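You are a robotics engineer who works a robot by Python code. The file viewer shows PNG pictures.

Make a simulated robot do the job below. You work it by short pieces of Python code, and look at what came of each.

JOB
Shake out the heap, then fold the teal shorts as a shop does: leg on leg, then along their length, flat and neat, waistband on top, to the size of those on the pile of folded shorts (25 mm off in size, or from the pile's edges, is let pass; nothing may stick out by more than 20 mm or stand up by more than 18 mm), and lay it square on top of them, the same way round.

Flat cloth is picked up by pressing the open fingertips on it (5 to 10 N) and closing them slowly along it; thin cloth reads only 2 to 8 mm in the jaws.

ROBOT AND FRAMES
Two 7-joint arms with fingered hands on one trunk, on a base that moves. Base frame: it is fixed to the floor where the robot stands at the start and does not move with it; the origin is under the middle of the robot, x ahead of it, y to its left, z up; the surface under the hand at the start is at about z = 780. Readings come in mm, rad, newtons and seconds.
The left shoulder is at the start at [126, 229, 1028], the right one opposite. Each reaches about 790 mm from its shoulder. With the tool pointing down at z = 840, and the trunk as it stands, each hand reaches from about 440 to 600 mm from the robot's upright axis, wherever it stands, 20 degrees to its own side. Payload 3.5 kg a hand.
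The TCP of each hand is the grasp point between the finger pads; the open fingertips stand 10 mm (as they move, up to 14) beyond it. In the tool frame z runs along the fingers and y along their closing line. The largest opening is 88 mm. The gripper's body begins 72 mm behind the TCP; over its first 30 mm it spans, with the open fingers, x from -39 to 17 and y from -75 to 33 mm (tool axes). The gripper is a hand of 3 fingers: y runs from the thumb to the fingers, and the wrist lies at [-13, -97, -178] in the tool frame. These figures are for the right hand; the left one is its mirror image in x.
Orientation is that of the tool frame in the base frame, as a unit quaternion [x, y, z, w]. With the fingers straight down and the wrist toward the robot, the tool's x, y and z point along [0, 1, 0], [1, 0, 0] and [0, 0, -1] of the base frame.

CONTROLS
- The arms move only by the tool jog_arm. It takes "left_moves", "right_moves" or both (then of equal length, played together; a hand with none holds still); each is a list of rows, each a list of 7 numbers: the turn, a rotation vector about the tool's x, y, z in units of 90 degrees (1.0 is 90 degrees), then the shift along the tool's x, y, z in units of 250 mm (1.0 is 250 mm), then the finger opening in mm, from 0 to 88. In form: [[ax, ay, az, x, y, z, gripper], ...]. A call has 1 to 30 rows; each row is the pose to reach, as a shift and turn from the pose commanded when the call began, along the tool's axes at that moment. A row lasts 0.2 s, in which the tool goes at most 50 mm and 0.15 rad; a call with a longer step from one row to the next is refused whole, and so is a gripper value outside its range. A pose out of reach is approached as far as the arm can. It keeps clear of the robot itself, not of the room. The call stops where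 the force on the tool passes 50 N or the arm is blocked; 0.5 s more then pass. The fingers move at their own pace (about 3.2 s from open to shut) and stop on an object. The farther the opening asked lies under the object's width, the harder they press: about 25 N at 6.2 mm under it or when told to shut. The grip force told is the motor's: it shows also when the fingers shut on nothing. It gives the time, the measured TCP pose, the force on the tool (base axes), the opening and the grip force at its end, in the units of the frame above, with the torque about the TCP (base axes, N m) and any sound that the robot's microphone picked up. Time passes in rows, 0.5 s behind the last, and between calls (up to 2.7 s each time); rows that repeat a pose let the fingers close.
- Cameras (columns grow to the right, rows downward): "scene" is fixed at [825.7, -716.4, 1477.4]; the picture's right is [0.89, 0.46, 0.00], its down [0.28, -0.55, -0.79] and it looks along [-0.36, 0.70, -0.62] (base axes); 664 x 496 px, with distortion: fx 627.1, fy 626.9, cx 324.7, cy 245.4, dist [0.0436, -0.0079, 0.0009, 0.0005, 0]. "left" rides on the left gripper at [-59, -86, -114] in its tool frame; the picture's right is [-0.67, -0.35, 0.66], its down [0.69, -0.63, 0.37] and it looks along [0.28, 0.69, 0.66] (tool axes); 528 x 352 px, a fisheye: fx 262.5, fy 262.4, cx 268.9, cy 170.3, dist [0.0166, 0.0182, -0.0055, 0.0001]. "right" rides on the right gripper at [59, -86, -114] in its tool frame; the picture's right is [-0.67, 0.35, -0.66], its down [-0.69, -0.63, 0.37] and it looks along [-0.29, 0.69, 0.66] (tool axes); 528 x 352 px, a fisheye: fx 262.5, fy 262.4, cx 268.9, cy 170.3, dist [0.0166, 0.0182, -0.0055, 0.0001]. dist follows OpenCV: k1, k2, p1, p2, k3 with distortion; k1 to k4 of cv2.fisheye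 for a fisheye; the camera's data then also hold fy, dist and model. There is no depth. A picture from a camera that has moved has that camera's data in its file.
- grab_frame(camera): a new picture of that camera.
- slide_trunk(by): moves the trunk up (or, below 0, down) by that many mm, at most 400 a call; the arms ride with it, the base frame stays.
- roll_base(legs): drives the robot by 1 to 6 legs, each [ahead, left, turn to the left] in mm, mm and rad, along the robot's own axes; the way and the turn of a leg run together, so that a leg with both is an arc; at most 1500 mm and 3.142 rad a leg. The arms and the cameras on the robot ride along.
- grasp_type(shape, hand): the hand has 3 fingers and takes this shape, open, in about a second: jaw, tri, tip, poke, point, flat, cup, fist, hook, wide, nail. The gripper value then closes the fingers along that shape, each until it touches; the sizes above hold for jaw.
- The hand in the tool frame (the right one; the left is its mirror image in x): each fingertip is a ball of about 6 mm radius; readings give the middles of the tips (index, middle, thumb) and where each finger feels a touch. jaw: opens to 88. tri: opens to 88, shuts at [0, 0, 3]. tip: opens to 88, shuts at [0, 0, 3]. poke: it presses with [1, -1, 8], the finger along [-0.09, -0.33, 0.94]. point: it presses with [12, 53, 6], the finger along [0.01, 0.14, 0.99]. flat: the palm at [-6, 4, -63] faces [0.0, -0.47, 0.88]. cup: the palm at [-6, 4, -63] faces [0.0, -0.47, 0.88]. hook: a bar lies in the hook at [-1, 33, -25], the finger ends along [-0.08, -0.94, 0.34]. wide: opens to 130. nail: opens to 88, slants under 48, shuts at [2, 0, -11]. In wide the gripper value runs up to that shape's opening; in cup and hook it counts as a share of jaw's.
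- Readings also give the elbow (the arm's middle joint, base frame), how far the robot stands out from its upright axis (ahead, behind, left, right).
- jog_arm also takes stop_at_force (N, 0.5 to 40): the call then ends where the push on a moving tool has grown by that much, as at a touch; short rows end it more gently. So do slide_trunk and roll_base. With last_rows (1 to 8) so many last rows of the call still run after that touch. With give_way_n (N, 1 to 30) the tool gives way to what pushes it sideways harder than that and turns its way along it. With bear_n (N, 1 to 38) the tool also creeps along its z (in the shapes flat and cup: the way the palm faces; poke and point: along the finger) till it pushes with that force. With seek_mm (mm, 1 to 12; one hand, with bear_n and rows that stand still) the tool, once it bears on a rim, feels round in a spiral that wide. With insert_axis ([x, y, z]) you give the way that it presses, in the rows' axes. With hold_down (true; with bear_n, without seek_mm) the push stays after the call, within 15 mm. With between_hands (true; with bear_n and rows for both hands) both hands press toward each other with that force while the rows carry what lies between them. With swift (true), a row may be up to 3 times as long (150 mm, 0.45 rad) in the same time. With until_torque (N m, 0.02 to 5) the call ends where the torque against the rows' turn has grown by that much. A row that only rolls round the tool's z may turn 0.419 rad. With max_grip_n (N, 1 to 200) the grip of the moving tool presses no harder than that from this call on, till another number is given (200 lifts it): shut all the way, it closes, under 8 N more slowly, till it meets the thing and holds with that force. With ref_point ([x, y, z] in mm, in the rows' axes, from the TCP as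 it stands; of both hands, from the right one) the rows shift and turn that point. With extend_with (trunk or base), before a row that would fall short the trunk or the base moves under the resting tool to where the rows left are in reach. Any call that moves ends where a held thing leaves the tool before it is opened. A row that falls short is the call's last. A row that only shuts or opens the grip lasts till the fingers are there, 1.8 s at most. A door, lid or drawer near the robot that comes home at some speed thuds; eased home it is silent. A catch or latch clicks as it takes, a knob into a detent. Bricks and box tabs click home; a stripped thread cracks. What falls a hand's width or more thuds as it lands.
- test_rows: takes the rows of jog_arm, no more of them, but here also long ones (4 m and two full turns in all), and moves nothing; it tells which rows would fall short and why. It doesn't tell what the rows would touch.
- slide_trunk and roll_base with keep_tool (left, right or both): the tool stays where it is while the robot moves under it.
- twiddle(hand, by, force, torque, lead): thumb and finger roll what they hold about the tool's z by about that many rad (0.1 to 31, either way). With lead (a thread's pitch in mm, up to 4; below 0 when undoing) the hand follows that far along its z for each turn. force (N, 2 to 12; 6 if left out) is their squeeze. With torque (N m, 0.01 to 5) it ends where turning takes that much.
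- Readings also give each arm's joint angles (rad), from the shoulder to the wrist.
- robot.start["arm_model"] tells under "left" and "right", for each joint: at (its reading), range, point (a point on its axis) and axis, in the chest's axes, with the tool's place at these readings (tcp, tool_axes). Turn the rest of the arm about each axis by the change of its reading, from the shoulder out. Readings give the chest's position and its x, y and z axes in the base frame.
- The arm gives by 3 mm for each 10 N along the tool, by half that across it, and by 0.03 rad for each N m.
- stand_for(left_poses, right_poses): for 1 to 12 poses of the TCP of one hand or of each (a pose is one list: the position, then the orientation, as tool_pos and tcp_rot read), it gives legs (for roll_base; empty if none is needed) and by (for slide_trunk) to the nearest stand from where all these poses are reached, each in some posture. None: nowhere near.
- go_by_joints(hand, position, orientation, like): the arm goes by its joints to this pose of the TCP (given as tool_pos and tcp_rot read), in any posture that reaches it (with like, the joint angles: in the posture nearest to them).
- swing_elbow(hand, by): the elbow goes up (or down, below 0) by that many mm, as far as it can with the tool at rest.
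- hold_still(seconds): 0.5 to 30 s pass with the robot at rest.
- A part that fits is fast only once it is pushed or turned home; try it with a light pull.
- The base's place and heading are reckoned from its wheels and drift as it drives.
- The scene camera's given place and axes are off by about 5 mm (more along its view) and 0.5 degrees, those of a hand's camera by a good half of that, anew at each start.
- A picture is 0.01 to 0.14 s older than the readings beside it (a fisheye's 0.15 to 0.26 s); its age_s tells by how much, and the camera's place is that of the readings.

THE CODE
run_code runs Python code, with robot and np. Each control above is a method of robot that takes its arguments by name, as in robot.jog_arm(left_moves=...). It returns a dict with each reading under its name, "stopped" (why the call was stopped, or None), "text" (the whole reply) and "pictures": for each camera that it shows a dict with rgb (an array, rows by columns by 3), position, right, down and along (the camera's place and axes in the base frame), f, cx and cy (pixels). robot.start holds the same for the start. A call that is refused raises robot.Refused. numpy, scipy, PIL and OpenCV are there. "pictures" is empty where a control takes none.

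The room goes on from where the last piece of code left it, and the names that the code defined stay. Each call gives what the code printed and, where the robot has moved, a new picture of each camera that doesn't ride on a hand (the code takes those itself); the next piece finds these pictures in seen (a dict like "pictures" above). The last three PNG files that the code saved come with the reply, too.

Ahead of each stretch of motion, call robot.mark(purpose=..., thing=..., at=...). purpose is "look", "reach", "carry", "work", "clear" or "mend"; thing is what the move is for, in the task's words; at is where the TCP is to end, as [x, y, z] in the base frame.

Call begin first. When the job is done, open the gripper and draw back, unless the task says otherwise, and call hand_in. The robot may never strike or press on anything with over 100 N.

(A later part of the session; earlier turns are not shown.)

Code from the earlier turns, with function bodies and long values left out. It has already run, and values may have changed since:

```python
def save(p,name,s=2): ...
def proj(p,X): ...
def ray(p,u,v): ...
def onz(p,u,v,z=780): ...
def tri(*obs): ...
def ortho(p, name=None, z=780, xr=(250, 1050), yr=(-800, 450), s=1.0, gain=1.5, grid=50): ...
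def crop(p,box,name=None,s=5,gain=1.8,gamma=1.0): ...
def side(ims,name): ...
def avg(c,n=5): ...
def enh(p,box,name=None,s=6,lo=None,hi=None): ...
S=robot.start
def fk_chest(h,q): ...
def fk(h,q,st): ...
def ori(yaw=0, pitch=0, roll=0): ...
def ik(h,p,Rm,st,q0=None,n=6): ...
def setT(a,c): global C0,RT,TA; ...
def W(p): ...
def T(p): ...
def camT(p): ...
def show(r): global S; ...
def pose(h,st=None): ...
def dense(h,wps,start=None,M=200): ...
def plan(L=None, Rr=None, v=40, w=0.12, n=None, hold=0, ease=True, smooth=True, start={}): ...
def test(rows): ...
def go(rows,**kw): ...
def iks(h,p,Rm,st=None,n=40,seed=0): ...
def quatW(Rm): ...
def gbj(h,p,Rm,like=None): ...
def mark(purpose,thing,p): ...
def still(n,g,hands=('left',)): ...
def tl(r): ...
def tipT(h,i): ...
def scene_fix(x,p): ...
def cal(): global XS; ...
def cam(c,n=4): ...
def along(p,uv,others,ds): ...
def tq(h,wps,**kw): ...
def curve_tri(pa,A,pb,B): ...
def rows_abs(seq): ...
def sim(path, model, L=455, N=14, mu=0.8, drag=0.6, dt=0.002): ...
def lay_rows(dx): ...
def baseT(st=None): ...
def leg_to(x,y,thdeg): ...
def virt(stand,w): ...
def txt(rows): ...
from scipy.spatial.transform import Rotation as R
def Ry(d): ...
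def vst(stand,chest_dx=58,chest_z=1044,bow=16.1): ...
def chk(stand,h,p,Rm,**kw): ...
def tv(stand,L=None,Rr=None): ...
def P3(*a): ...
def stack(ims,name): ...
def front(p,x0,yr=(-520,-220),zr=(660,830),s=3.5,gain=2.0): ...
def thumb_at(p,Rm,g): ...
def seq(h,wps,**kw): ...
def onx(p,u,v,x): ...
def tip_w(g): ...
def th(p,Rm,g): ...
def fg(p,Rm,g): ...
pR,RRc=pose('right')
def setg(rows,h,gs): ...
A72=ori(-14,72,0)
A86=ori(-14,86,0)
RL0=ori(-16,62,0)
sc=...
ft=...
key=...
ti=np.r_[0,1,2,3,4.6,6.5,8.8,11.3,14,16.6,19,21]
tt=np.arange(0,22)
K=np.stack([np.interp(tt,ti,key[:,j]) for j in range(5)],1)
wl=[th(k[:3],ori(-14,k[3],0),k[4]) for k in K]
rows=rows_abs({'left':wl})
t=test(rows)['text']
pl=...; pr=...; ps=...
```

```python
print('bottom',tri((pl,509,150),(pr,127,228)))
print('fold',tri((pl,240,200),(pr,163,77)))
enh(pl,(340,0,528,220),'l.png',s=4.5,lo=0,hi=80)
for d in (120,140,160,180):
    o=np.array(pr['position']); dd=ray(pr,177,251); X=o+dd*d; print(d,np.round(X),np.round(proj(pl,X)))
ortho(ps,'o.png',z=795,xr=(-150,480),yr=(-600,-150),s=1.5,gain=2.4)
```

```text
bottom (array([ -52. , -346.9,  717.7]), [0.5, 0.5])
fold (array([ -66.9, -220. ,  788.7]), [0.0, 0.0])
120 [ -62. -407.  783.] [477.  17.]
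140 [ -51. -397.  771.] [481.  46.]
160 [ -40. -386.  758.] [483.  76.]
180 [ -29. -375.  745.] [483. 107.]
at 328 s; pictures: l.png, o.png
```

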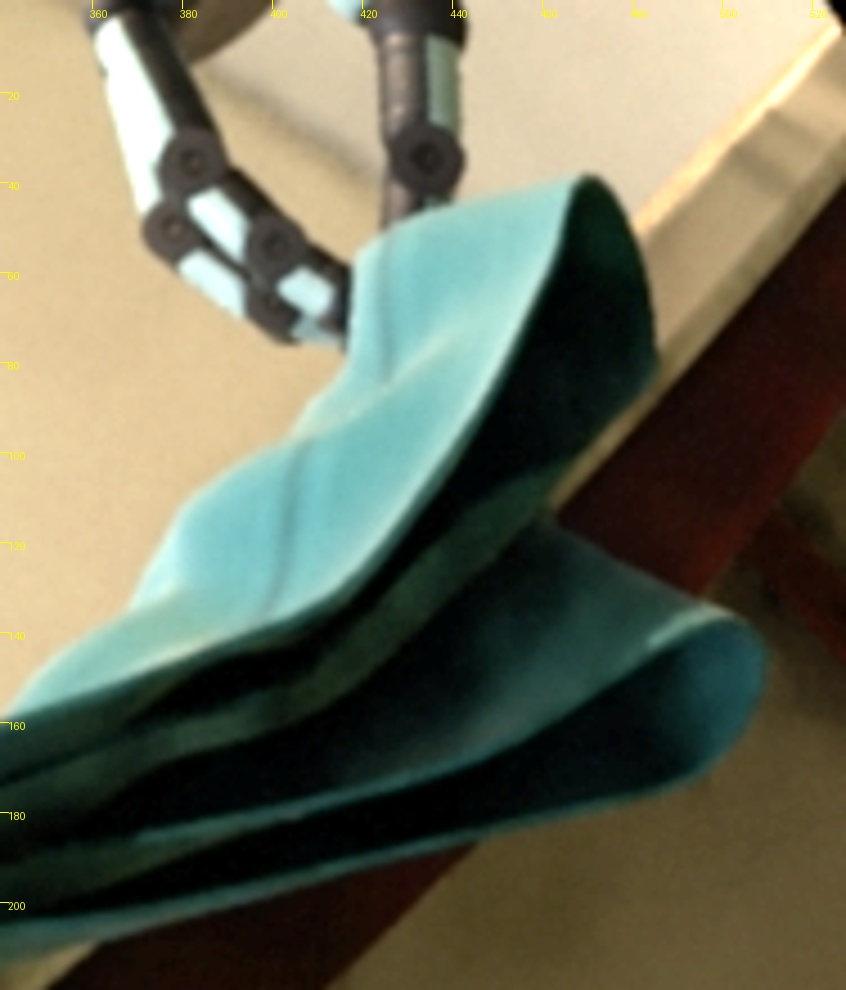

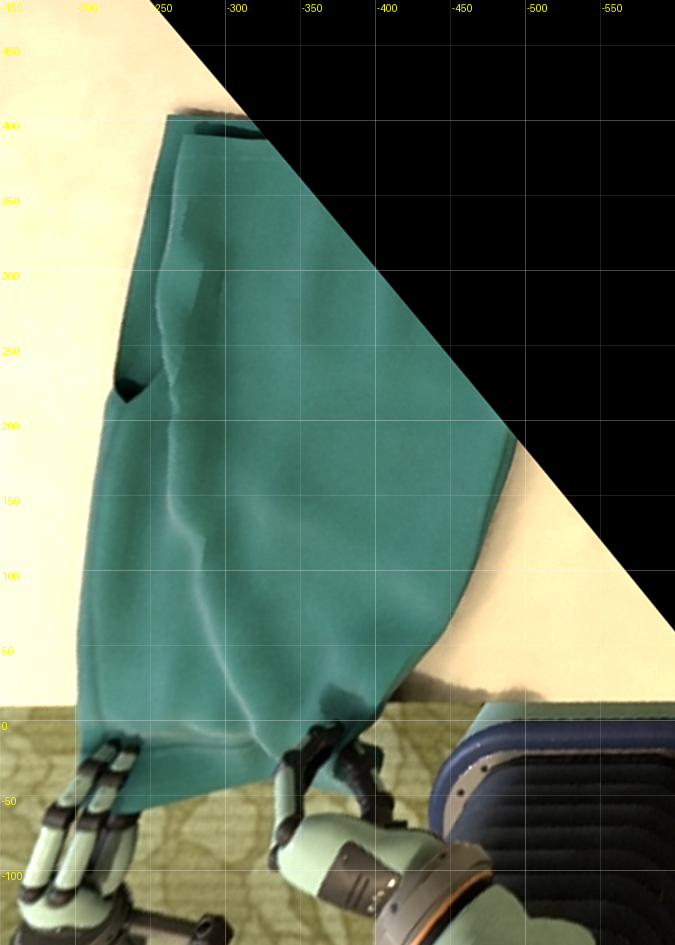

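```python
pr=cam('right',8)
enh(pr,(250,220,460,352),'r.png',s=6,lo=0,hi=110)
print(pr['position'])
for X in ((380,-525,785),(400,-525,795),(360,-525,785),(200,-495,790),(60,-445,790)): print(X,np.round(proj(pr,np.array(X,float))))
```

```text
[-127.37144041 -472.08767848  860.1       ]
(380, -525, 785) [421. 349.]
(400, -525, 795) [427. 344.]
(360, -525, 785) [420. 351.]
(200, -495, 790) [400. 350.]
(60, -445, 790) [336. 322.]
at 328 s; pictures: r.png
```

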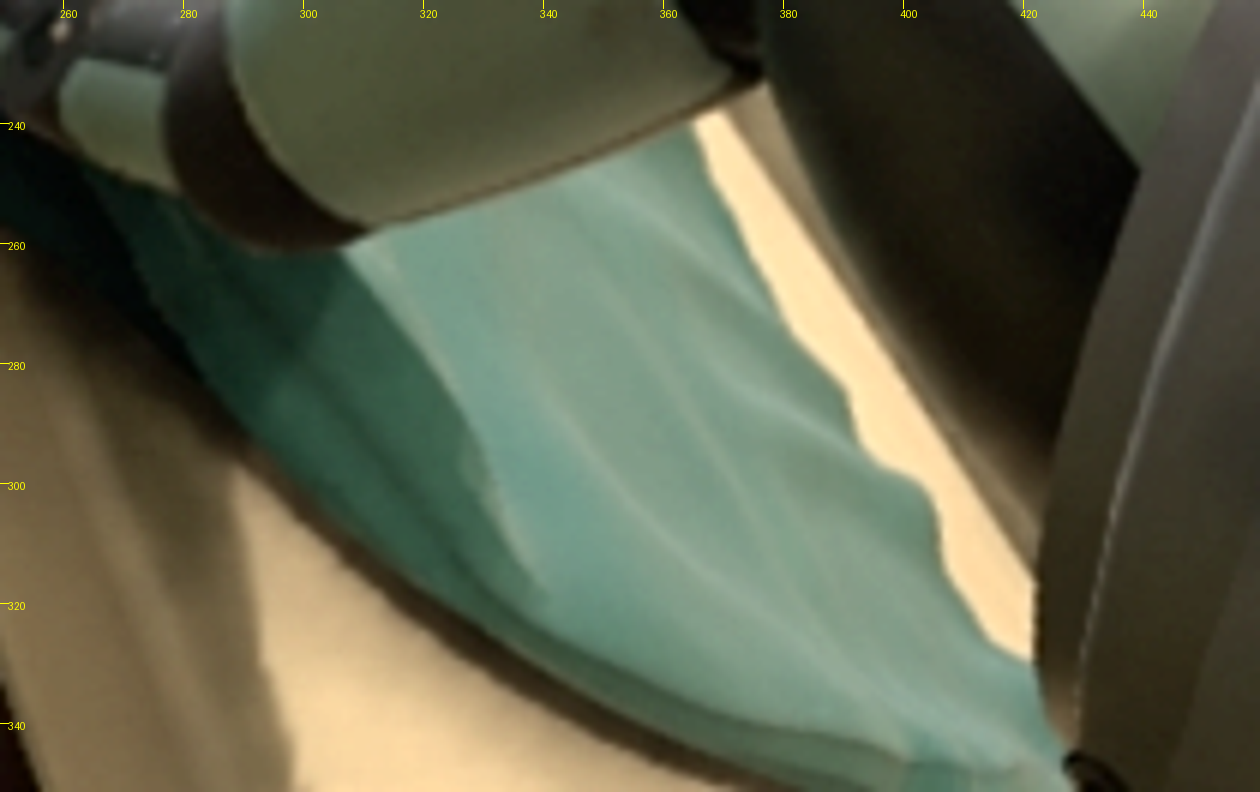

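```python
mark('work','teal shorts: lay the top waistband corner on the bottom one',[-44,-334,790])
RD=ori(52,42,0)
Rr=[(P3(-28,-362,812),RRc,0),(P3(-42,-338,804),ori(57,36,0),0),(P3(-46,-331,786),RD,0)]
rows=plan(Rr=Rr,v=11,w=0.07); t=test(rows)['text']
if 'short' not in t:
    r=go(rows)
ps=cam('scene',3); pl=cam('left',5); pr=cam('right',4)
side([enh(pr,(80,30,330,320),s=3.0,lo=0,hi=110),enh(pl,(200,0,528,300),s=2.9,lo=0,hi=80)],'l.png')
ortho(ps,'o.png',z=795,xr=(-150,480),yr=(-600,-150),s=1.5,gain=2.4)
```

```text
9 rows: every row is in reach
right fingertips at the last pose, as now bent (base frame): [[424.0, -164.0, 789.0], [432.0, -175.0, 789.0], [418.0, -174.0, 782.0]]
t 330.2 stopped None base [-143.1, -71.2, -0.21] trunk [-129.0, 325.0] chest [-559. -353. 1043.] [ 0.94 -0.2  -0.28]
left [ -34.2 -224.6  778.7] F [1.0, -4.0, 0.0] open 2.9 grip 24.7 q [ 0.27  0.24 -0.29  1.82  1.09  0.22 -1.03] elb [-494.  -56.  737.]
right [ -45.9 -330.9  786.5] F [-0.1, -0.1, -0.5] open 5.0 grip 11.9 q [ 0.78  0.57 -0.67  1.81  0.79 -0.48  0.21] elb [-338. -708.  814.]
at 330 s; pictures: scene, l.png, o.png
```

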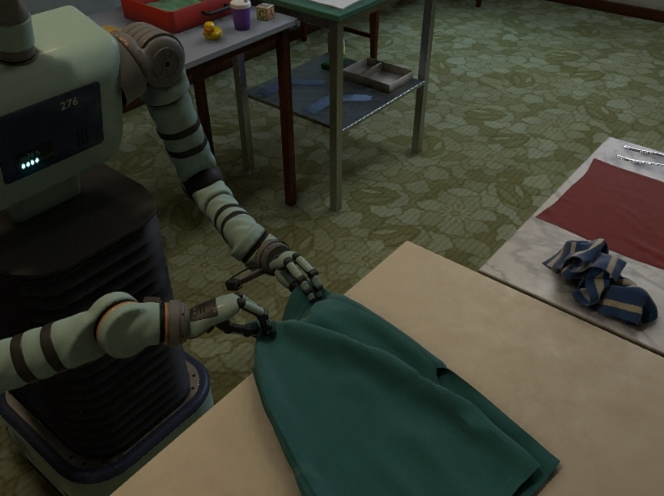

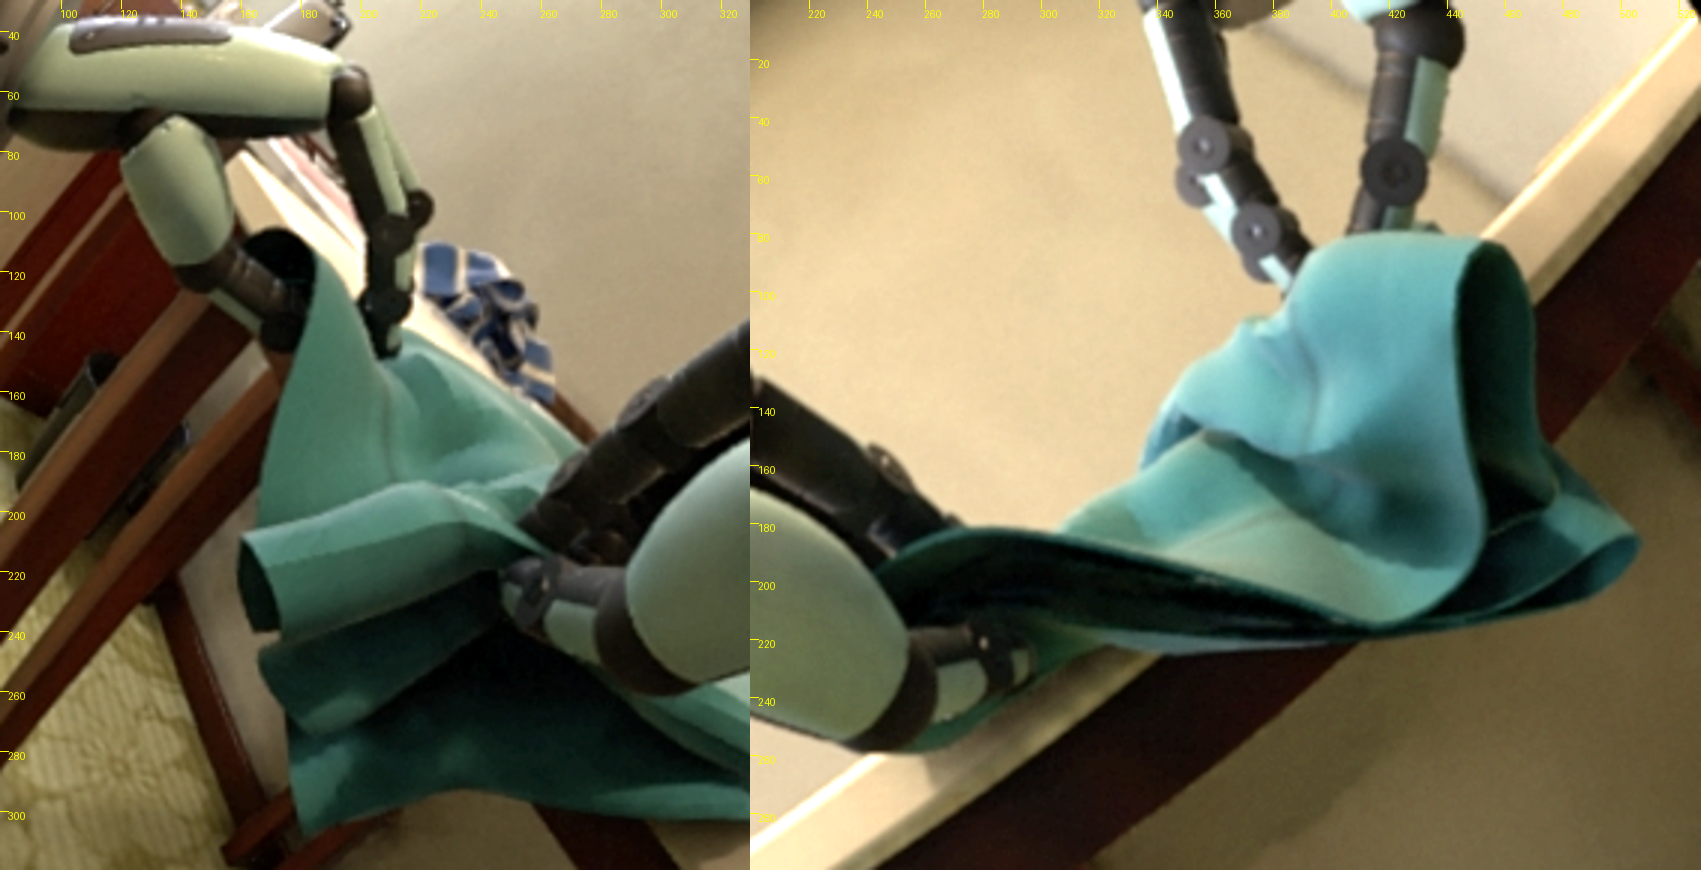

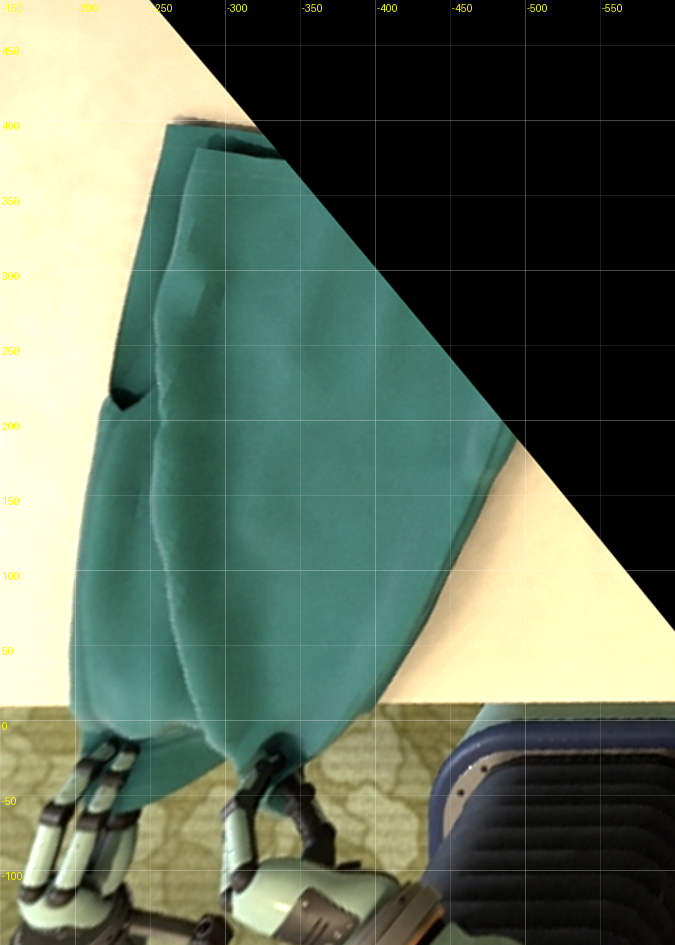

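```python
print('bottom',tri((pl,507,188),(pr,182,308)))
print('top',tri((pl,453,82),(pr,173,243)))
curve_tri(pl,[(505,192),(490,206),(450,215),(400,220),(350,224)],pr,[(182,308),(176,280),(168,250),(165,200),(170,165),(178,140)])
for uv in ((490,206),(450,215),(400,220)): print(uv,[np.round(onx(pl,*uv,x)).tolist() for x in (-70,-55,-40)])
print([np.round(tipT('right',i)) for i in range(3)], pl['position'])
```

```text
bottom (array([ -36.6, -338.8,  701.4]), [0.7, 0.7])
top (array([ -84.8, -330.2,  756.3]), [4.3, 4.3])
(505, 192) [182. 308.] [ -34.2 -337.6  699.9] [0.4, 0.4]
(490, 206) [179. 295.] [ -30.3 -325.9  700.3] [0.0, 0.0]
(450, 215) [168. 250.] [ -41.5 -298.5  716.4] [0.1, 0.1]
(400, 220) [166. 209.] [ -48.4 -274.4  733.6] [0.1, 0.1]
(350, 224) [168. 177.] [ -50.2 -253.7  748.4] [0.1, 0.1]
(490, 206) [[-70.0, -306.0, 711.0], [-55.0, -313.0, 707.0], [-40.0, -321.0, 703.0]]
(450, 215) [[-70.0, -288.0, 721.0], [-55.0, -294.0, 719.0], [-40.0, -299.0, 716.0]]
(400, 220) [[-70.0, -270.0, 735.0], [-55.0, -273.0, 734.0], [-40.0, -276.0, 733.0]]
[array([ -44., -322.,  790.]), array([ -33., -331.,  789.]), array([ -47., -333.,  782.])] [-182.21870499 -248.2108651   739.7       ]
at 330 s; pictures: none, as the robot has not moved
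```

```python
pL,RLc=pose('left'); pR,RRc=pose('right')
RL0=ori(-16,62,0)
mark('work','teal shorts: square the waistband',[-62,-228,800])
rows=plan(L=[(P3(-62,-228,800),RL0,0)],Rr=[(P3(-50,-334,786),RRc,0)],v=9)
r=go(rows)
pl=cam('left',4); pr=cam('right',4)
side([enh(pr,(80,30,330,340),s=2.8,lo=0,hi=110),enh(pl,(200,0,528,300),s=2.9,lo=0,hi=80)],'l.png')
AR=ori(22,84,0)
wp=[(P3(-52,-340,786),RRc,24),(P3(-62,-362,790),RRc,36),(P3(-100,-375,785),ori(38,58,0),60),(P3(-120,-355,760),AR,88)]
print(test(plan(Rr=wp,v=25))['text'][:200])
```

```text
t 331.8 stopped None base [-143.1, -71.1, -0.21] trunk [-129.0, 325.0] chest [-559. -353. 1043.] [ 0.94 -0.2  -0.28]
left [ -62.  -228.4  799.1] F [1.3, -3.9, 0.1] open 1.4 grip 25.1 q [ 0.15 -0.15 -0.02  2.04  1.01 -0.37 -0.93] elb [-536. -160.  734.]
right [ -50.3 -333.7  785.1] F [-0.4, 0.7, 0.4] open 5.4 grip 11.2 q [ 0.77  0.57 -0.66  1.83  0.78 -0.49  0.21] elb [-342. -710.  812.]
11 rows: every row is in reach
right fingertips at the last pose, as now bent (base frame): [[346.0, -176.0, 768.0], [348.0, -189.0, 767.0], [344.0, -181.0, 755.0]]
every row is in reach
right fingertips at the last pose, as now bent (base frame): [[346.0, -176.0, 768.0], [348.0, -189.0, 767.0], [344.0, -181.0, 755.0]]
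at 332 s; pictures: scene, l.png
```

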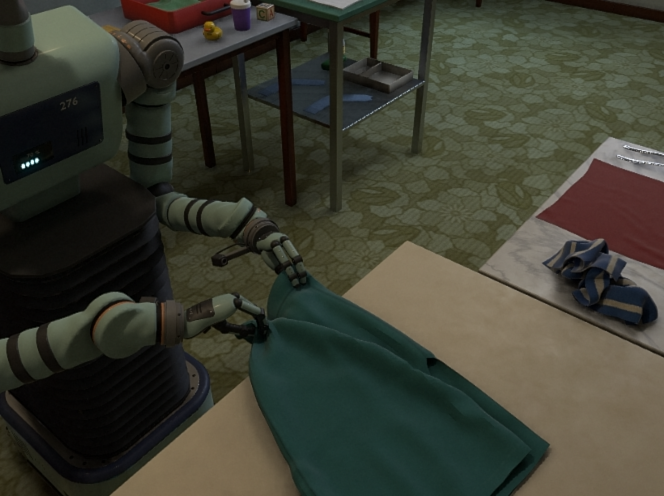

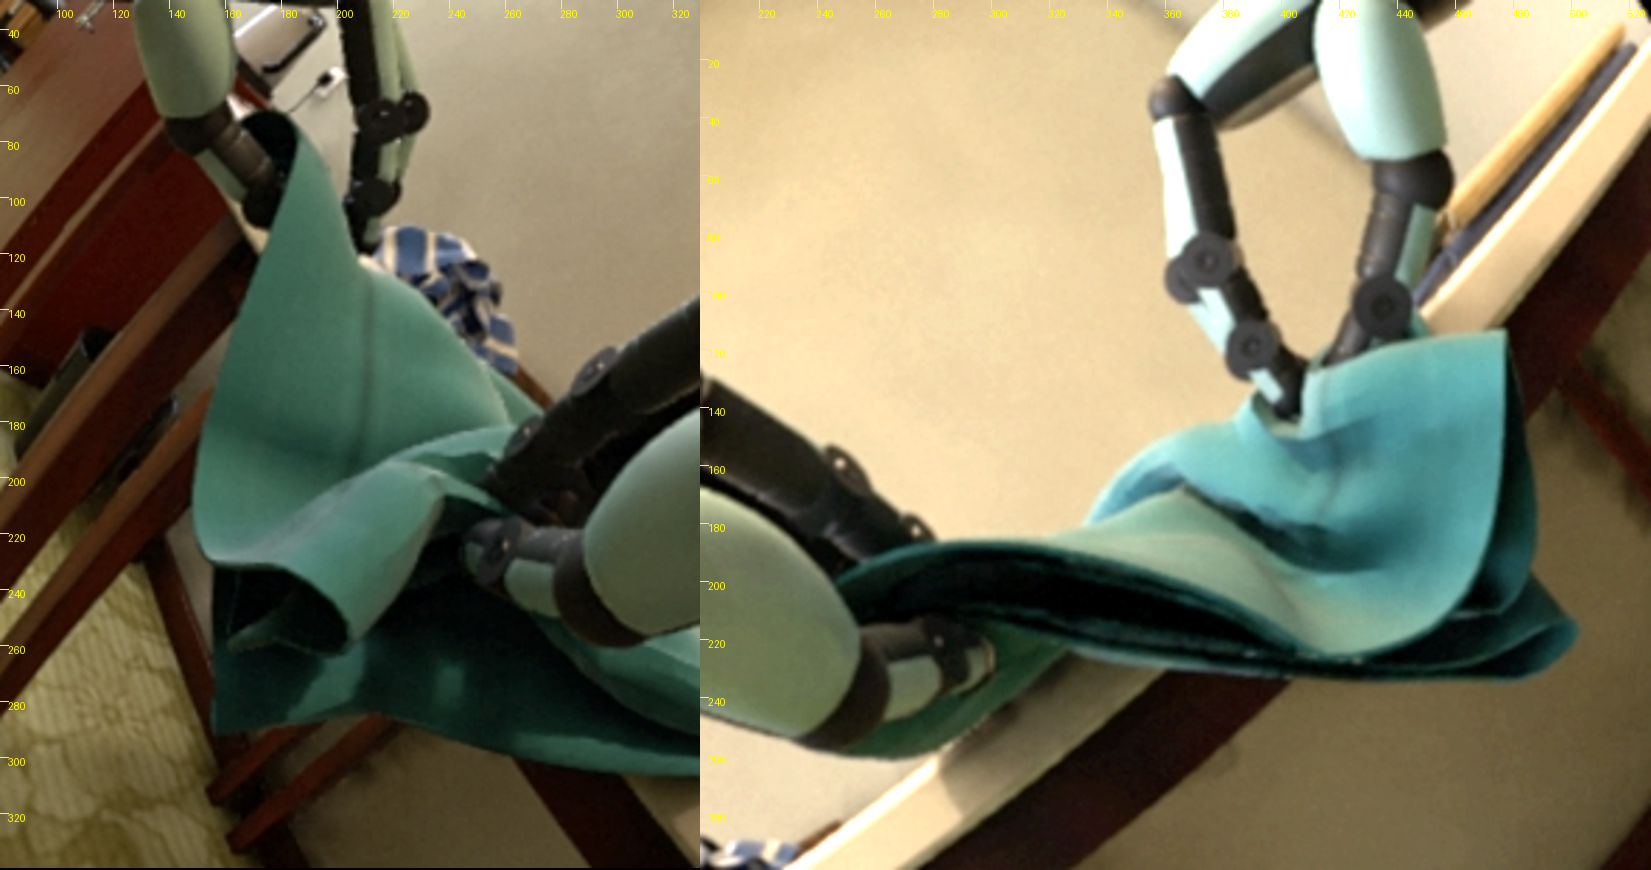

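```python
print('bottom',tri((pl,503,215),(pr,157,291)))
mark('reach','teal shorts waistband, both outer corners',[-50,-318,760])
r=go(rows_abs({'right':[(P3(-50,-336,786),RRc,26)]}))
wp=[(P3(-54,-358,790),RRc,34),(P3(-92,-382,792),ori(40,56,0),58),(P3(-128,-356,752),AR,88)]
rows=plan(Rr=wp,v=22,w=0.1)
r=go(rows)
ps=cam('scene',3); pl=cam('left',5); pr=cam('right',5)
side([enh(pr,(60,30,380,340),s=2.8,lo=0,hi=70),enh(pl,(230,20,528,330),s=2.8,lo=0,hi=80)],'l.png')
```

```text
bottom (array([ -64.7, -332.7,  705.6]), [0.8, 0.8])
t 332.5 stopped None base [-143.1, -71.2, -0.21] trunk [-129.0, 325.0] chest [-559. -353. 1043.] [ 0.94 -0.2  -0.28]
left [ -61.9 -228.4  799.3] F [0.7, -2.8, -0.3] open 1.4 grip 25.2 q [ 0.15 -0.15 -0.02  2.04  1.01 -0.36 -0.93] elb [-536. -160.  734.]
right [ -50.  -336.2  786.8] F [-0.3, 0.3, -0.2] open 20.5 grip 0.1 q [ 0.77  0.58 -0.66  1.83  0.79 -0.48  0.21] elb [-342. -713.  813.]
t 336.8 stopped None base [-143.1, -71.2, -0.21] trunk [-129.0, 325.0] chest [-560. -353. 1044.] [ 0.94 -0.2  -0.28]
left [ -62.1 -228.2  799.5] F [0.7, -4.0, -0.6] open 1.4 grip 25.2 q [ 0.15 -0.16 -0.02  2.04  1.   -0.38 -0.92] elb [-536. -162.  735.]
right [-127.8 -356.3  751.6] F [0.4, 0.9, 1.0] open 80.6 grip 0.1 q [ 0.25  0.19 -0.68  1.61  0.37  0.86 -0.8 ] elb [-506. -628.  733.]
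at 339 s; pictures: scene, l.png
```

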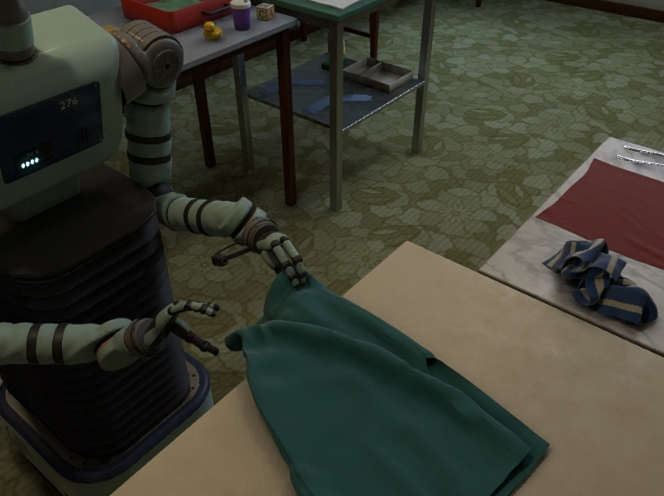

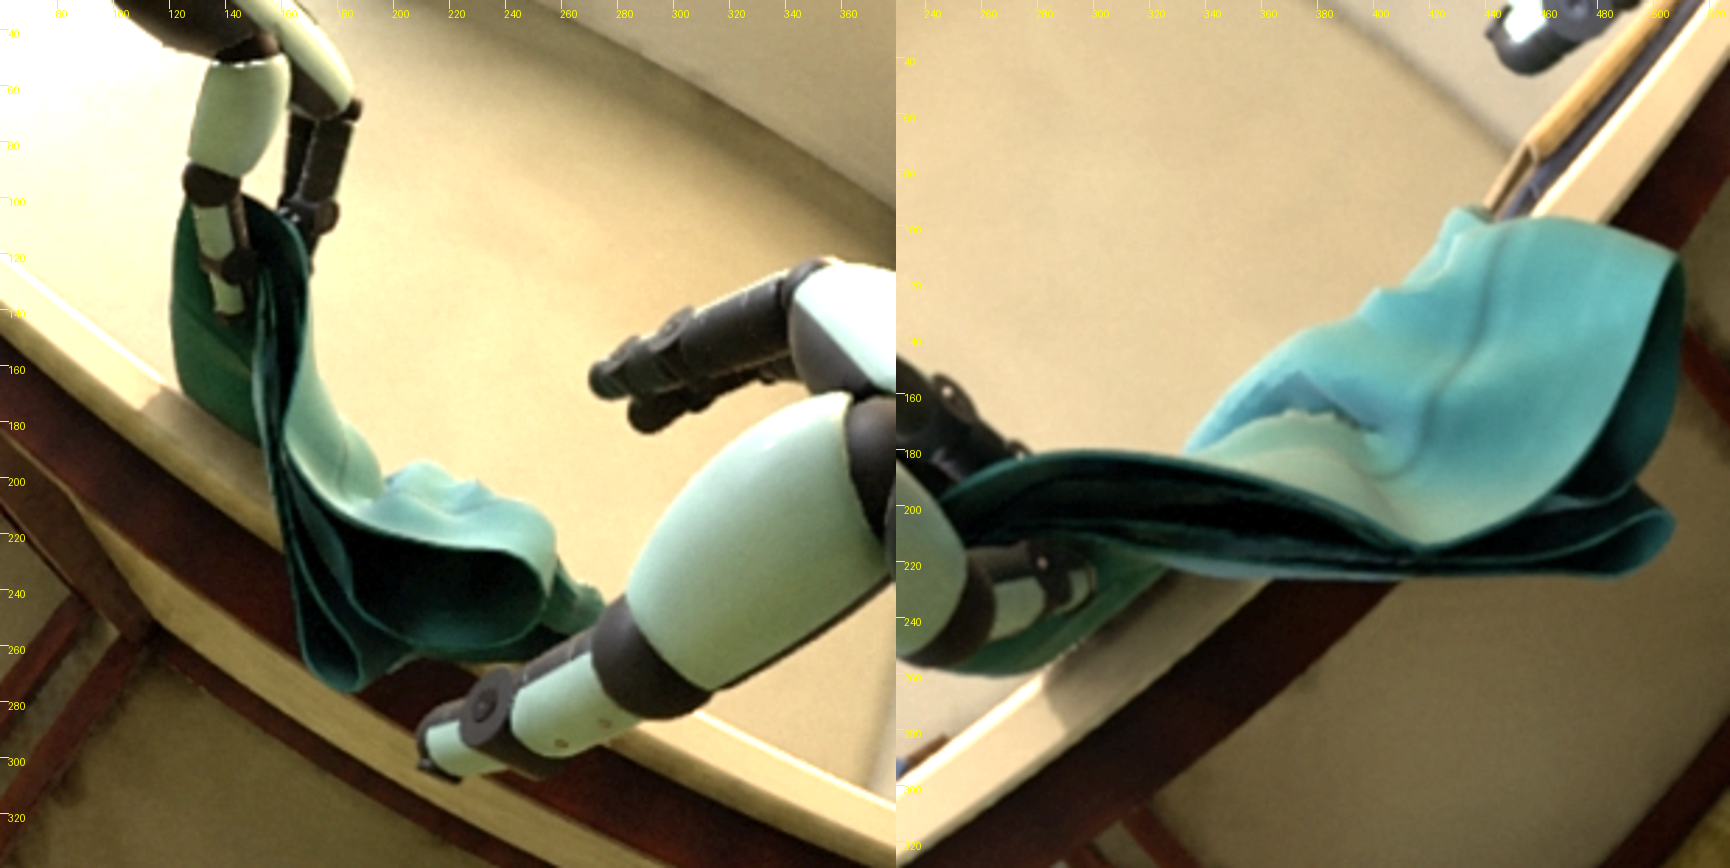

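```python
print('bottom',tri((pl,507,205),(pr,187,274)))
print('top',tri((pl,509,113),(pr,252,234)),tri((pl,510,150),(pr,235,258)))
print('valley',tri((pl,417,214),(pr,162,190)),tri((pl,417,214),(pr,170,203)))
print('lowest ply'); curve_tri(pl,[(500,217),(480,225),(450,224),(400,225),(350,225)],pr,[(185,276),(170,268),(165,245),(160,215),(153,180),(149,150)])
print('top ply'); curve_tri(pl,[(505,113),(495,140),(480,170),(455,200),(430,212)],pr,[(252,234),(240,226),(215,223),(190,215),(170,203),(162,190)])
print([np.round(tipT('right',i)) for i in range(3)])
```

```text
bottom (array([ -73. , -335.4,  710.9]), [1.3, 1.3])
top (array([ -99.9, -358.9,  751.8]), [2.0, 2.0]) (array([ -83.2, -357. ,  735.2]), [3.5, 3.5])
valley (array([ -82.6, -285.3,  751.1]), [1.3, 1.3]) (array([ -68.3, -291.2,  749.9]), [3.6, 3.6])
lowest ply
(500, 217) [160. 213.] [-111.1 -304.1  727.1] [0.0, 0.0]
(480, 225) [149. 150.] [-138.  -282.4  744.5] [0.9, 0.9]
(450, 224) [149. 150.] [-129.2 -278.   749.3] [0.7, 0.7]
(400, 225) [149. 150.] [-111.6 -268.7  758.4] [1.0, 1.0]
(350, 225) [149. 150.] [ -87.6 -256.   770.8] [1.4, 1.4]
top ply
(505, 113) [243. 228.] [-102.4 -352.4  752.8] [0.0, 0.0]
(495, 140) [219. 223.] [ -99.1 -337.5  747.9] [0.0, 0.0]
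(480, 170) [195. 216.] [ -95.7 -320.7  743.9] [0.1, 0.1]
(455, 200) [170. 203.] [ -93.  -300.6  743.2] [0.0, 0.0]
(430, 212) [162. 190.] [ -90.3 -288.3  748.4] [0.8, 0.8]
[array([-122., -349.,  797.]), array([-117., -362.,  800.]), array([-132., -357.,  702.])]
at 339 s; pictures: none, as the robot has not moved
```

```python
mark('work','teal shorts: pinch both outer waistband corners',[-68,-335,764])
key=np.array([[-122,-352,696,85,88],[-95,-339,689,86,88],[-66,-327,691,87,88],[-55,-324,704,87,86],[-56,-326,721,86,70],[-61,-330,738,84,46],[-66,-333,751,80,22],[-68,-335,757,77,6],[-68,-335,758,76,0]],float)
ti=np.r_[0,1.5,3.5,5.5,9,13.5,18,21,23]
tt=np.arange(0,24)
K=np.stack([np.interp(tt,ti,key[:,j]) for j in range(5)],1)
wr=[th(k[:3],ori(22,k[3],0),k[4]) for k in K]
rows=rows_abs({'right':wr}); t=test(rows)['text']
if 'short' not in t:
    r=go(rows)
    print(S['right_fingertips'])
    ps=cam('scene',3); pl=cam('left',5); pr=cam('right',5)
    side([enh(pr,(60,30,380,340),s=2.8,lo=0,hi=70),enh(pl,(230,20,528,330),s=2.8,lo=0,hi=80)],'l.png')
```

```text
24 rows: every row is in reach
right fingertips at the last pose, as now bent (base frame): [[411.0, -164.0, 811.0], [413.0, -178.0, 813.0], [386.0, -174.0, 716.0]]
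t 345.1 stopped None base [-143.1, -71.1, -0.21] trunk [-129.0, 325.0] chest [-560. -353. 1044.] [ 0.94 -0.2  -0.28]
left [ -62.4 -228.   799.6] F [0.5, -4.2, 0.1] open 1.4 grip 25.1 q [ 0.15 -0.16 -0.02  2.04  1.   -0.38 -0.92] elb [-536. -163.  735.]
right [ -68.6 -335.2  764.8] F [0.3, 0.8, 0.3] open 7.9 grip 25.0 q [ 0.34  0.07 -0.55  1.6   0.54  0.51 -0.79] elb [-477. -592.  733.]
[[5.6, 9.1, 3.4], [-8.8, 11.0, 2.5], [1.3, -4.7, -0.1]]
at 345 s; pictures: scene, l.png
```

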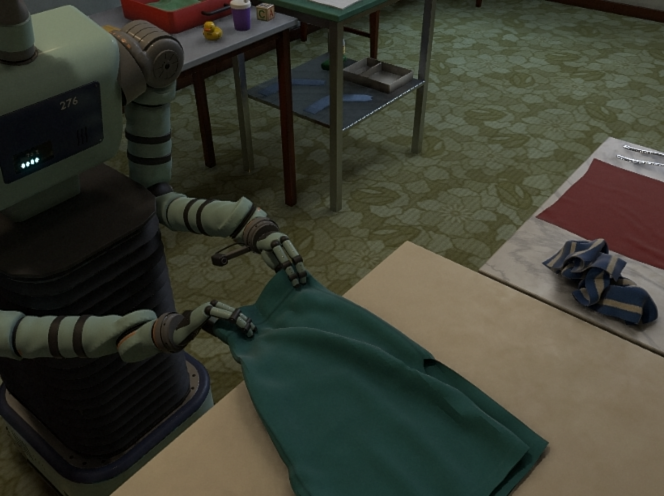

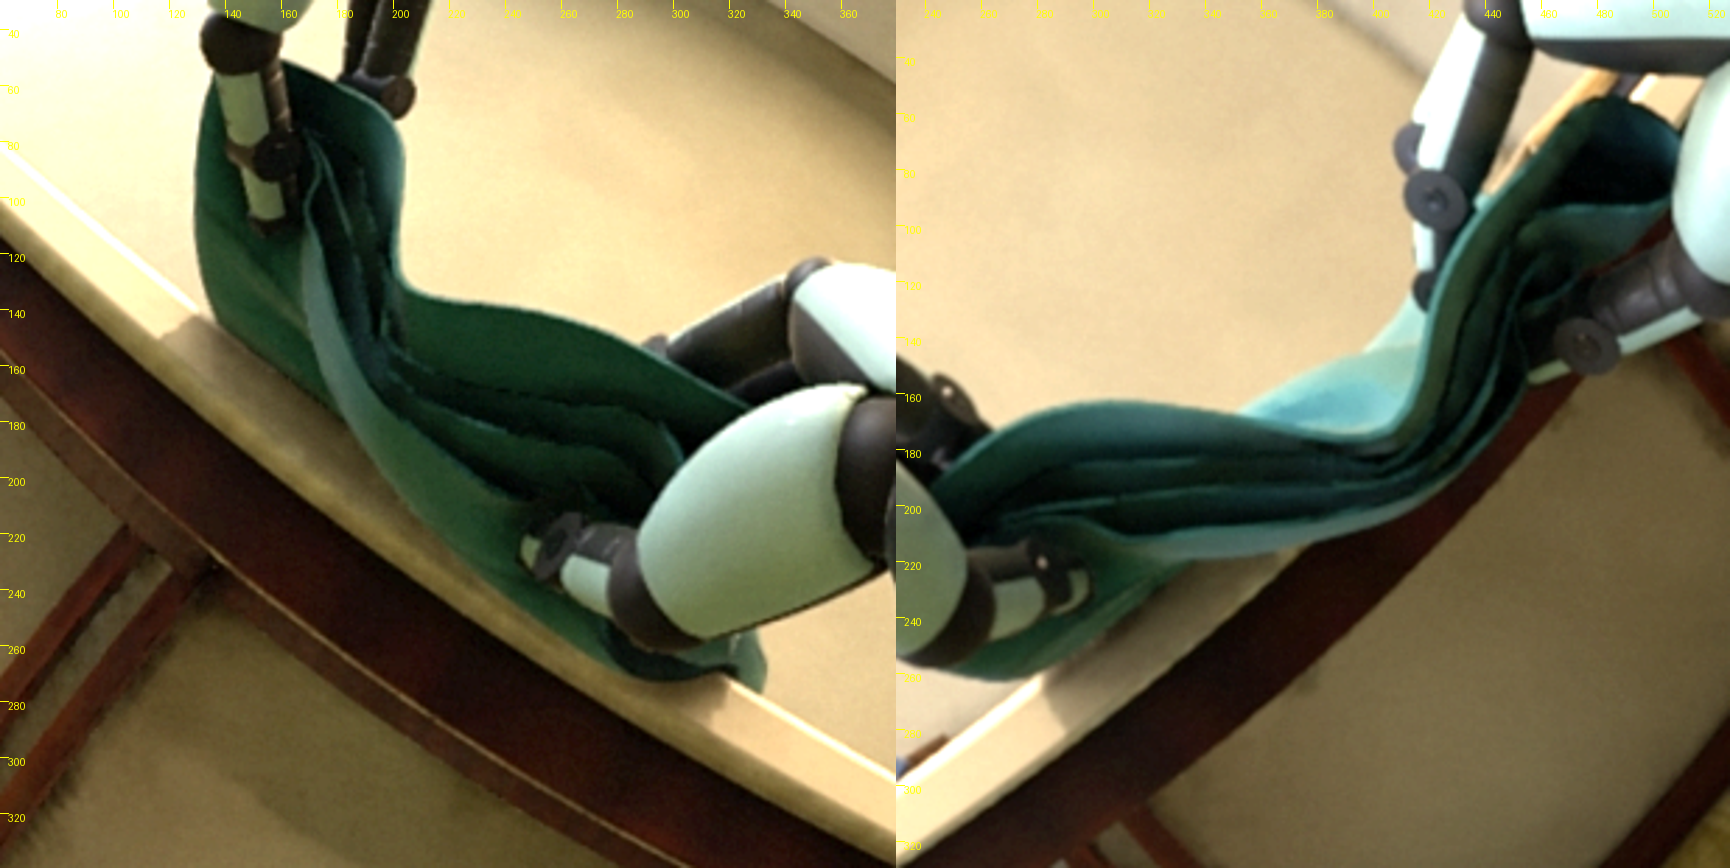

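```python
RL0=ori(-16,62,0); RR0=ori(22,62,0)
def both(x,z,pt,yl=-263,sp=114,g=0):
    return (P3(x,yl,z),Ry(62-pt)@RL0,g),(P3(x,yl-sp,z),Ry(62-pt)@RR0,g)
up=[both(-72,830,60,yl=-236,sp=112),both(-95,905,48,yl=-252),both(-115,985,34),both(-128,1038,22)]
for d in (110,130,150):
    dn=[both(60-d,1000,8),both(125-d,915,-6),both(165-d,814,-18),both(165-d,812,-18,yl=-290)]
    rows=rows_abs({'left':[w[0] for w in up+dn],'right':[w[1] for w in up+dn]})
    print(d,robot.test_rows(**rows)['text'].split('\n')[0][:260])
```

```text
110 right hand would fall short: row 5, 6, 7, 8 (row 5: joint 5, 7 at its end (1 is at the shoulder); short by 55.0 mm and 0.157 rad; another posture of the arm reaches the last pose; with extend_with the robot looks for a place from which the rows are in reach)
130 right hand would fall short: row 5, 6, 7, 8 (row 5: joint 5, 7 at its end (1 is at the shoulder); short by 42.0 mm and 0.157 rad; another posture of the arm reaches the last pose; with extend_with the robot looks for a place from which the rows are in reach)
150 right hand would fall short: row 5, 6, 7, 8 (row 5: joint 5, 7 at its end (1 is at the shoulder); short by 27.0 mm and 0.122 rad; another posture of the arm reaches the last pose; with extend_with the robot looks for a place from which the rows are in reach)
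at 345 s; pictures: scene
```

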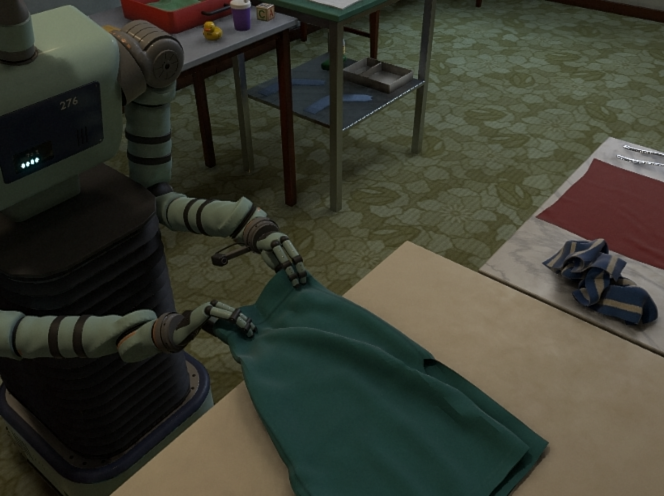

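```python
d=130
dn=[both(60-d,1000,8),both(125-d,915,-6),both(165-d,814,-18),both(165-d,812,-18,yl=-290)]
res=[]
for y1,p1,r1 in ((22,60,0),(12,60,0),(5,60,0),(30,60,0),(38,60,0),(15,50,0),(28,50,0),(22,60,15),(22,60,-15),(0,55,0)):
    wl=[w[0] for w in up+dn]; wr=[w[1] for w in up+dn]
    wr[0]=(wr[0][0],ori(y1,p1,r1),0)
    rows=rows_abs({'left':wl,'right':wr})
    print(y1,p1,r1,robot.test_rows(**rows)['text'].split('\n')[0][:150])
```

```text
22 60 0 right hand would fall short: row 5, 6, 7, 8 (row 5: joint 5, 7 at its end (1 is at the shoulder); short by 42.0 mm and 0.157 rad; another posture of t
12 60 0 right hand would fall short: row 5, 6, 7, 8 (row 5: joint 5, 7 at its end (1 is at the shoulder); short by 42.0 mm and 0.157 rad; another posture of t
5 60 0 right hand would fall short: row 5, 6, 7, 8 (row 5: joint 5, 7 at its end (1 is at the shoulder); short by 42.0 mm and 0.157 rad; another posture of t
30 60 0 right hand would fall short: row 5, 6, 7, 8 (row 5: joint 5, 7 at its end (1 is at the shoulder); short by 42.0 mm and 0.157 rad; another posture of t
38 60 0 right hand would fall short: row 5, 6, 7, 8 (row 5: joint 5, 7 at its end (1 is at the shoulder); short by 42.0 mm and 0.157 rad; another posture of t
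15 50 0 right hand would fall short: row 5, 6, 7, 8 (row 5: joint 5, 7 at its end (1 is at the shoulder); short by 42.0 mm and 0.157 rad; another posture of t
28 50 0 right hand would fall short: row 5, 6, 7, 8 (row 5: joint 5, 7 at its end (1 is at the shoulder); short by 42.0 mm and 0.157 rad; another posture of t
22 60 15 right hand would fall short: row 5, 6, 7, 8 (row 5: joint 5, 7 at its end (1 is at the shoulder); short by 42.0 mm and 0.157 rad; another posture of t
22 60 -15 right hand would fall short: row 5, 6, 7, 8 (row 5: joint 5, 7 at its end (1 is at the shoulder); short by 42.0 mm and 0.157 rad; another posture of t
0 55 0 right hand would fall short: row 5, 6, 7, 8 (row 5: joint 5, 7 at its end (1 is at the shoulder); short by 42.0 mm and 0.157 rad; another posture of t
at 345 s; pictures: scene
```

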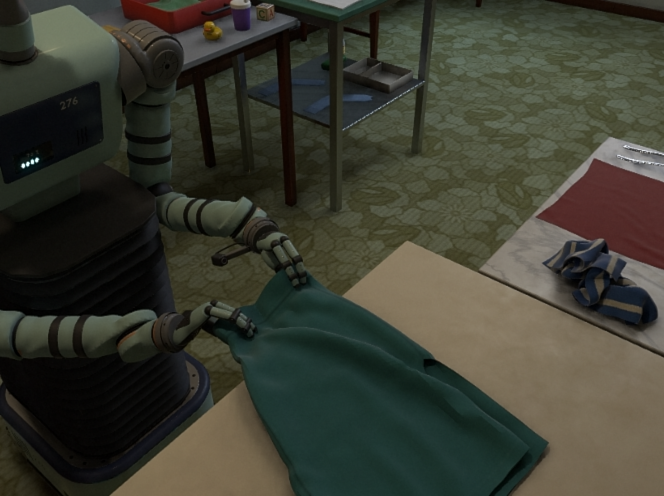

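```python
from scipy.optimize import least_squares
def fkT(h,q):
    o=fk(h,np.array(q),S); return T(o[0]),RT.T@o[1]
def ypr(Rm):
    s=least_squares(lambda a:R.from_matrix(ori(*a).T@Rm).as_rotvec(),[20,60,0]); return np.round(s.x,1)
q=np.array(S['right_joint angles']); p0_,R0_=fkT('right',q); print(p0_,ypr(R0_),ypr(pose('right')[1]))
path=[]
qq=q.copy()
for k,(j6,pos) in enumerate(zip((0.38,0.25,0.12,0.0,-0.12,-0.25,-0.4),np.linspace([-68,-336,772],[-74,-348,830],7))):
    def f(x):
        q2=qq.copy(); q2[:4]=x; q2[5]=j6
        return np.r_[fkT('right',q2)[0]-pos,30*(x[1]-qq[1]),30*(x[2]-qq[2])]
    s=least_squares(f,qq[:4]); qq[:4]=s.x; qq[5]=j6
    p_,R_=fkT('right',qq); print(np.round(qq,2),np.round(p_),ypr(R_)); path.append((p_,R_,0))
wl=[(P3(-62,-228,800)+(up[0][0][0]-P3(-62,-228,800))*(i+1)/7,RL0,0) for i in range(7)]+[w[0] for w in up[1:]+dn]
wr=path+[w[1] for w in up[1:]+dn]
print(robot.test_rows(**rows_abs({'left':wl,'right':wr}))['text'].split('\n')[0][:250])
```

```text
[ -71.07352734 -334.47785686  767.84945563] [22.  76.1 -0.6] [22.  75.8 -0.3]
[ 0.34  0.09 -0.52  1.65  0.54  0.38 -0.79] [ -68. -336.  772.] [23.3 74.  -5.8]
[ 0.33  0.1  -0.49  1.72  0.54  0.25 -0.79] [ -69. -338.  782.] [ 24.7  72.4 -10.6]
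[ 0.33  0.11 -0.47  1.78  0.54  0.12 -0.79] [ -70. -340.  791.] [ 26.2  70.6 -15.5]
[ 0.33  0.11 -0.45  1.84  0.54  0.   -0.79] [ -71. -342.  801.] [ 27.6  69.  -20.2]
[ 0.34  0.12 -0.44  1.9   0.54 -0.12 -0.79] [ -72. -344.  811.] [ 29.1  67.2 -25. ]
[ 0.35  0.13 -0.42  1.95  0.54 -0.25 -0.79] [ -73. -346.  820.] [ 30.9  64.9 -30.2]
[ 0.37  0.13 -0.4   2.01  0.54 -0.4  -0.79] [ -74. -348.  830.] [ 33.4  61.7 -36.3]
right hand would fall short: row 11, 12, 13, 14 (row 11: joint 5, 7 at its end (1 is at the shoulder); short by 42.0 mm and 0.157 rad; another posture of the arm reaches the last pose; with extend_with the robot looks for a place from which the rows
at 345 s; pictures: scene
```

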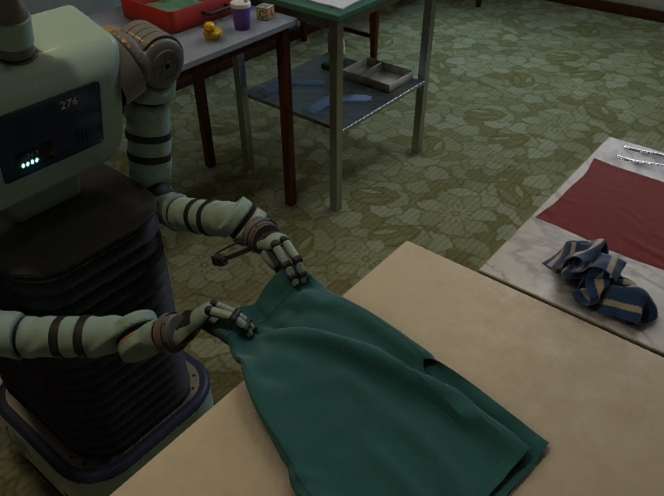

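```python
def jpath(h,q0,w1,poss):
    out=[]; qq=np.array(q0,float); n=len(poss)
    for k,pos in enumerate(poss):
        wr_=np.array(q0[4:])+(np.array(w1)-np.array(q0[4:]))*(k+1)/n
        def f(x):
            q2=qq.copy(); q2[:4]=x; q2[4:]=wr_
            return np.r_[fkT(h,q2)[0]-pos,30*(x[1]-qq[1]),30*(x[2]-qq[2])]
        s=least_squares(f,qq[:4]); qq[:4]=s.x; qq[4:]=wr_
        p_,R_=fkT(h,qq); out.append((np.array(pos),R_,0))
    return out,qq
o=iks('right',up[1][1][0],up[1][1][1],n=30)
for t in sorted(o,key=lambda t:t[1][2])[:8]: print(np.round(t[0],2),np.round(t[1]))
for w1 in ([0.5,-0.75,0.0],[0.3,-0.8,0.2],[0.9,-0.8,-0.4]):
    poss=np.linspace([-68,-336,772],[-82,-352,860],8)
    path,qe=jpath('right',q,w1,poss)
    print([ypr(p_[1]).tolist() for p_ in path])
    wl=[(P3(-62,-228,800)+P3(-20,-11,60)*(i+1)/8,Ry(i)@RL0,0) for i in range(8)]+[w[0] for w in up[1:]+dn]
    wr=path+[w[1] for w in up[1:]+dn]
    print(w1,robot.test_rows(**rows_abs({'left':wl,'right':wr}))['text'].split('\n')[0][:250])
```

```text
[ 0.46 -0.02 -0.39  2.3   0.14 -1.15  0.55] [-443. -561.  742.]
[ 0.51  0.07 -0.43  2.31  0.12 -1.18  0.69] [-426. -587.  744.]
[ 0.37 -0.29 -0.29  2.3   0.21 -1.1   0.18] [-479. -491.  751.]
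[ 0.35 -0.32 -0.28  2.3   0.23 -1.1   0.13] [-484. -481.  754.]
[ 0.57  0.21 -0.5   2.31  0.1  -1.22  0.89] [-402. -622.  754.]
[ 0.34 -0.36 -0.27  2.3   0.24 -1.1   0.08] [-488. -472.  757.]
[ 0.34 -0.37 -0.26  2.3   0.24 -1.1   0.07] [-489. -469.  758.]
[ 0.59  0.25 -0.52  2.31  0.09 -1.24  0.94] [-396. -632.  758.]
[[25.3, 73.2, -1.9], [28.4, 70.9, -2.7], [31.0, 68.4, -3.5], [33.3, 65.6, -4.3], [35.1, 62.5, -5.2], [36.4, 59.4, -6.1], [37.2, 56.2, -7.0], [37.4, 53.0, -8.0]]
[0.5, -0.75, 0.0] right hand would fall short: row 12, 13, 14, 15 (row 12: joint 5, 7 at its end (1 is at the shoulder); short by 42.0 mm and 0.157 rad; another posture of the arm reaches the last pose; with extend_with the robot looks for a place from which the rows 
[[25.7, 73.2, -2.3], [28.8, 70.8, -3.3], [31.3, 67.9, -4.2], [33.1, 64.8, -5.0], [34.1, 61.5, -5.7], [34.4, 58.1, -6.1], [34.0, 54.9, -6.4], [32.7, 51.9, -6.5]]
[0.3, -0.8, 0.2] right hand would fall short: row 12, 13, 14, 15 (row 12: joint 5, 7 at its end (1 is at the shoulder); short by 42.0 mm and 0.157 rad; another posture of the arm reaches the last pose; with extend_with the robot looks for a place from which the rows 
[[24.9, 72.8, -1.9], [28.0, 70.4, -2.8], [31.1, 67.9, -4.1], [34.3, 65.2, -5.8], [37.5, 62.4, -7.8], [40.7, 59.4, -10.2], [43.9, 56.1, -12.9], [47.1, 52.5, -16.0]]
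[0.9, -0.8, -0.4] right hand would fall short: row 12, 13, 14, 15 (row 12: joint 5, 7 at its end (1 is at the shoulder); short by 42.0 mm and 0.157 rad; another posture of the arm reaches the last pose; with extend_with the robot looks for a place from which the rows
at 345 s; pictures: scene
```

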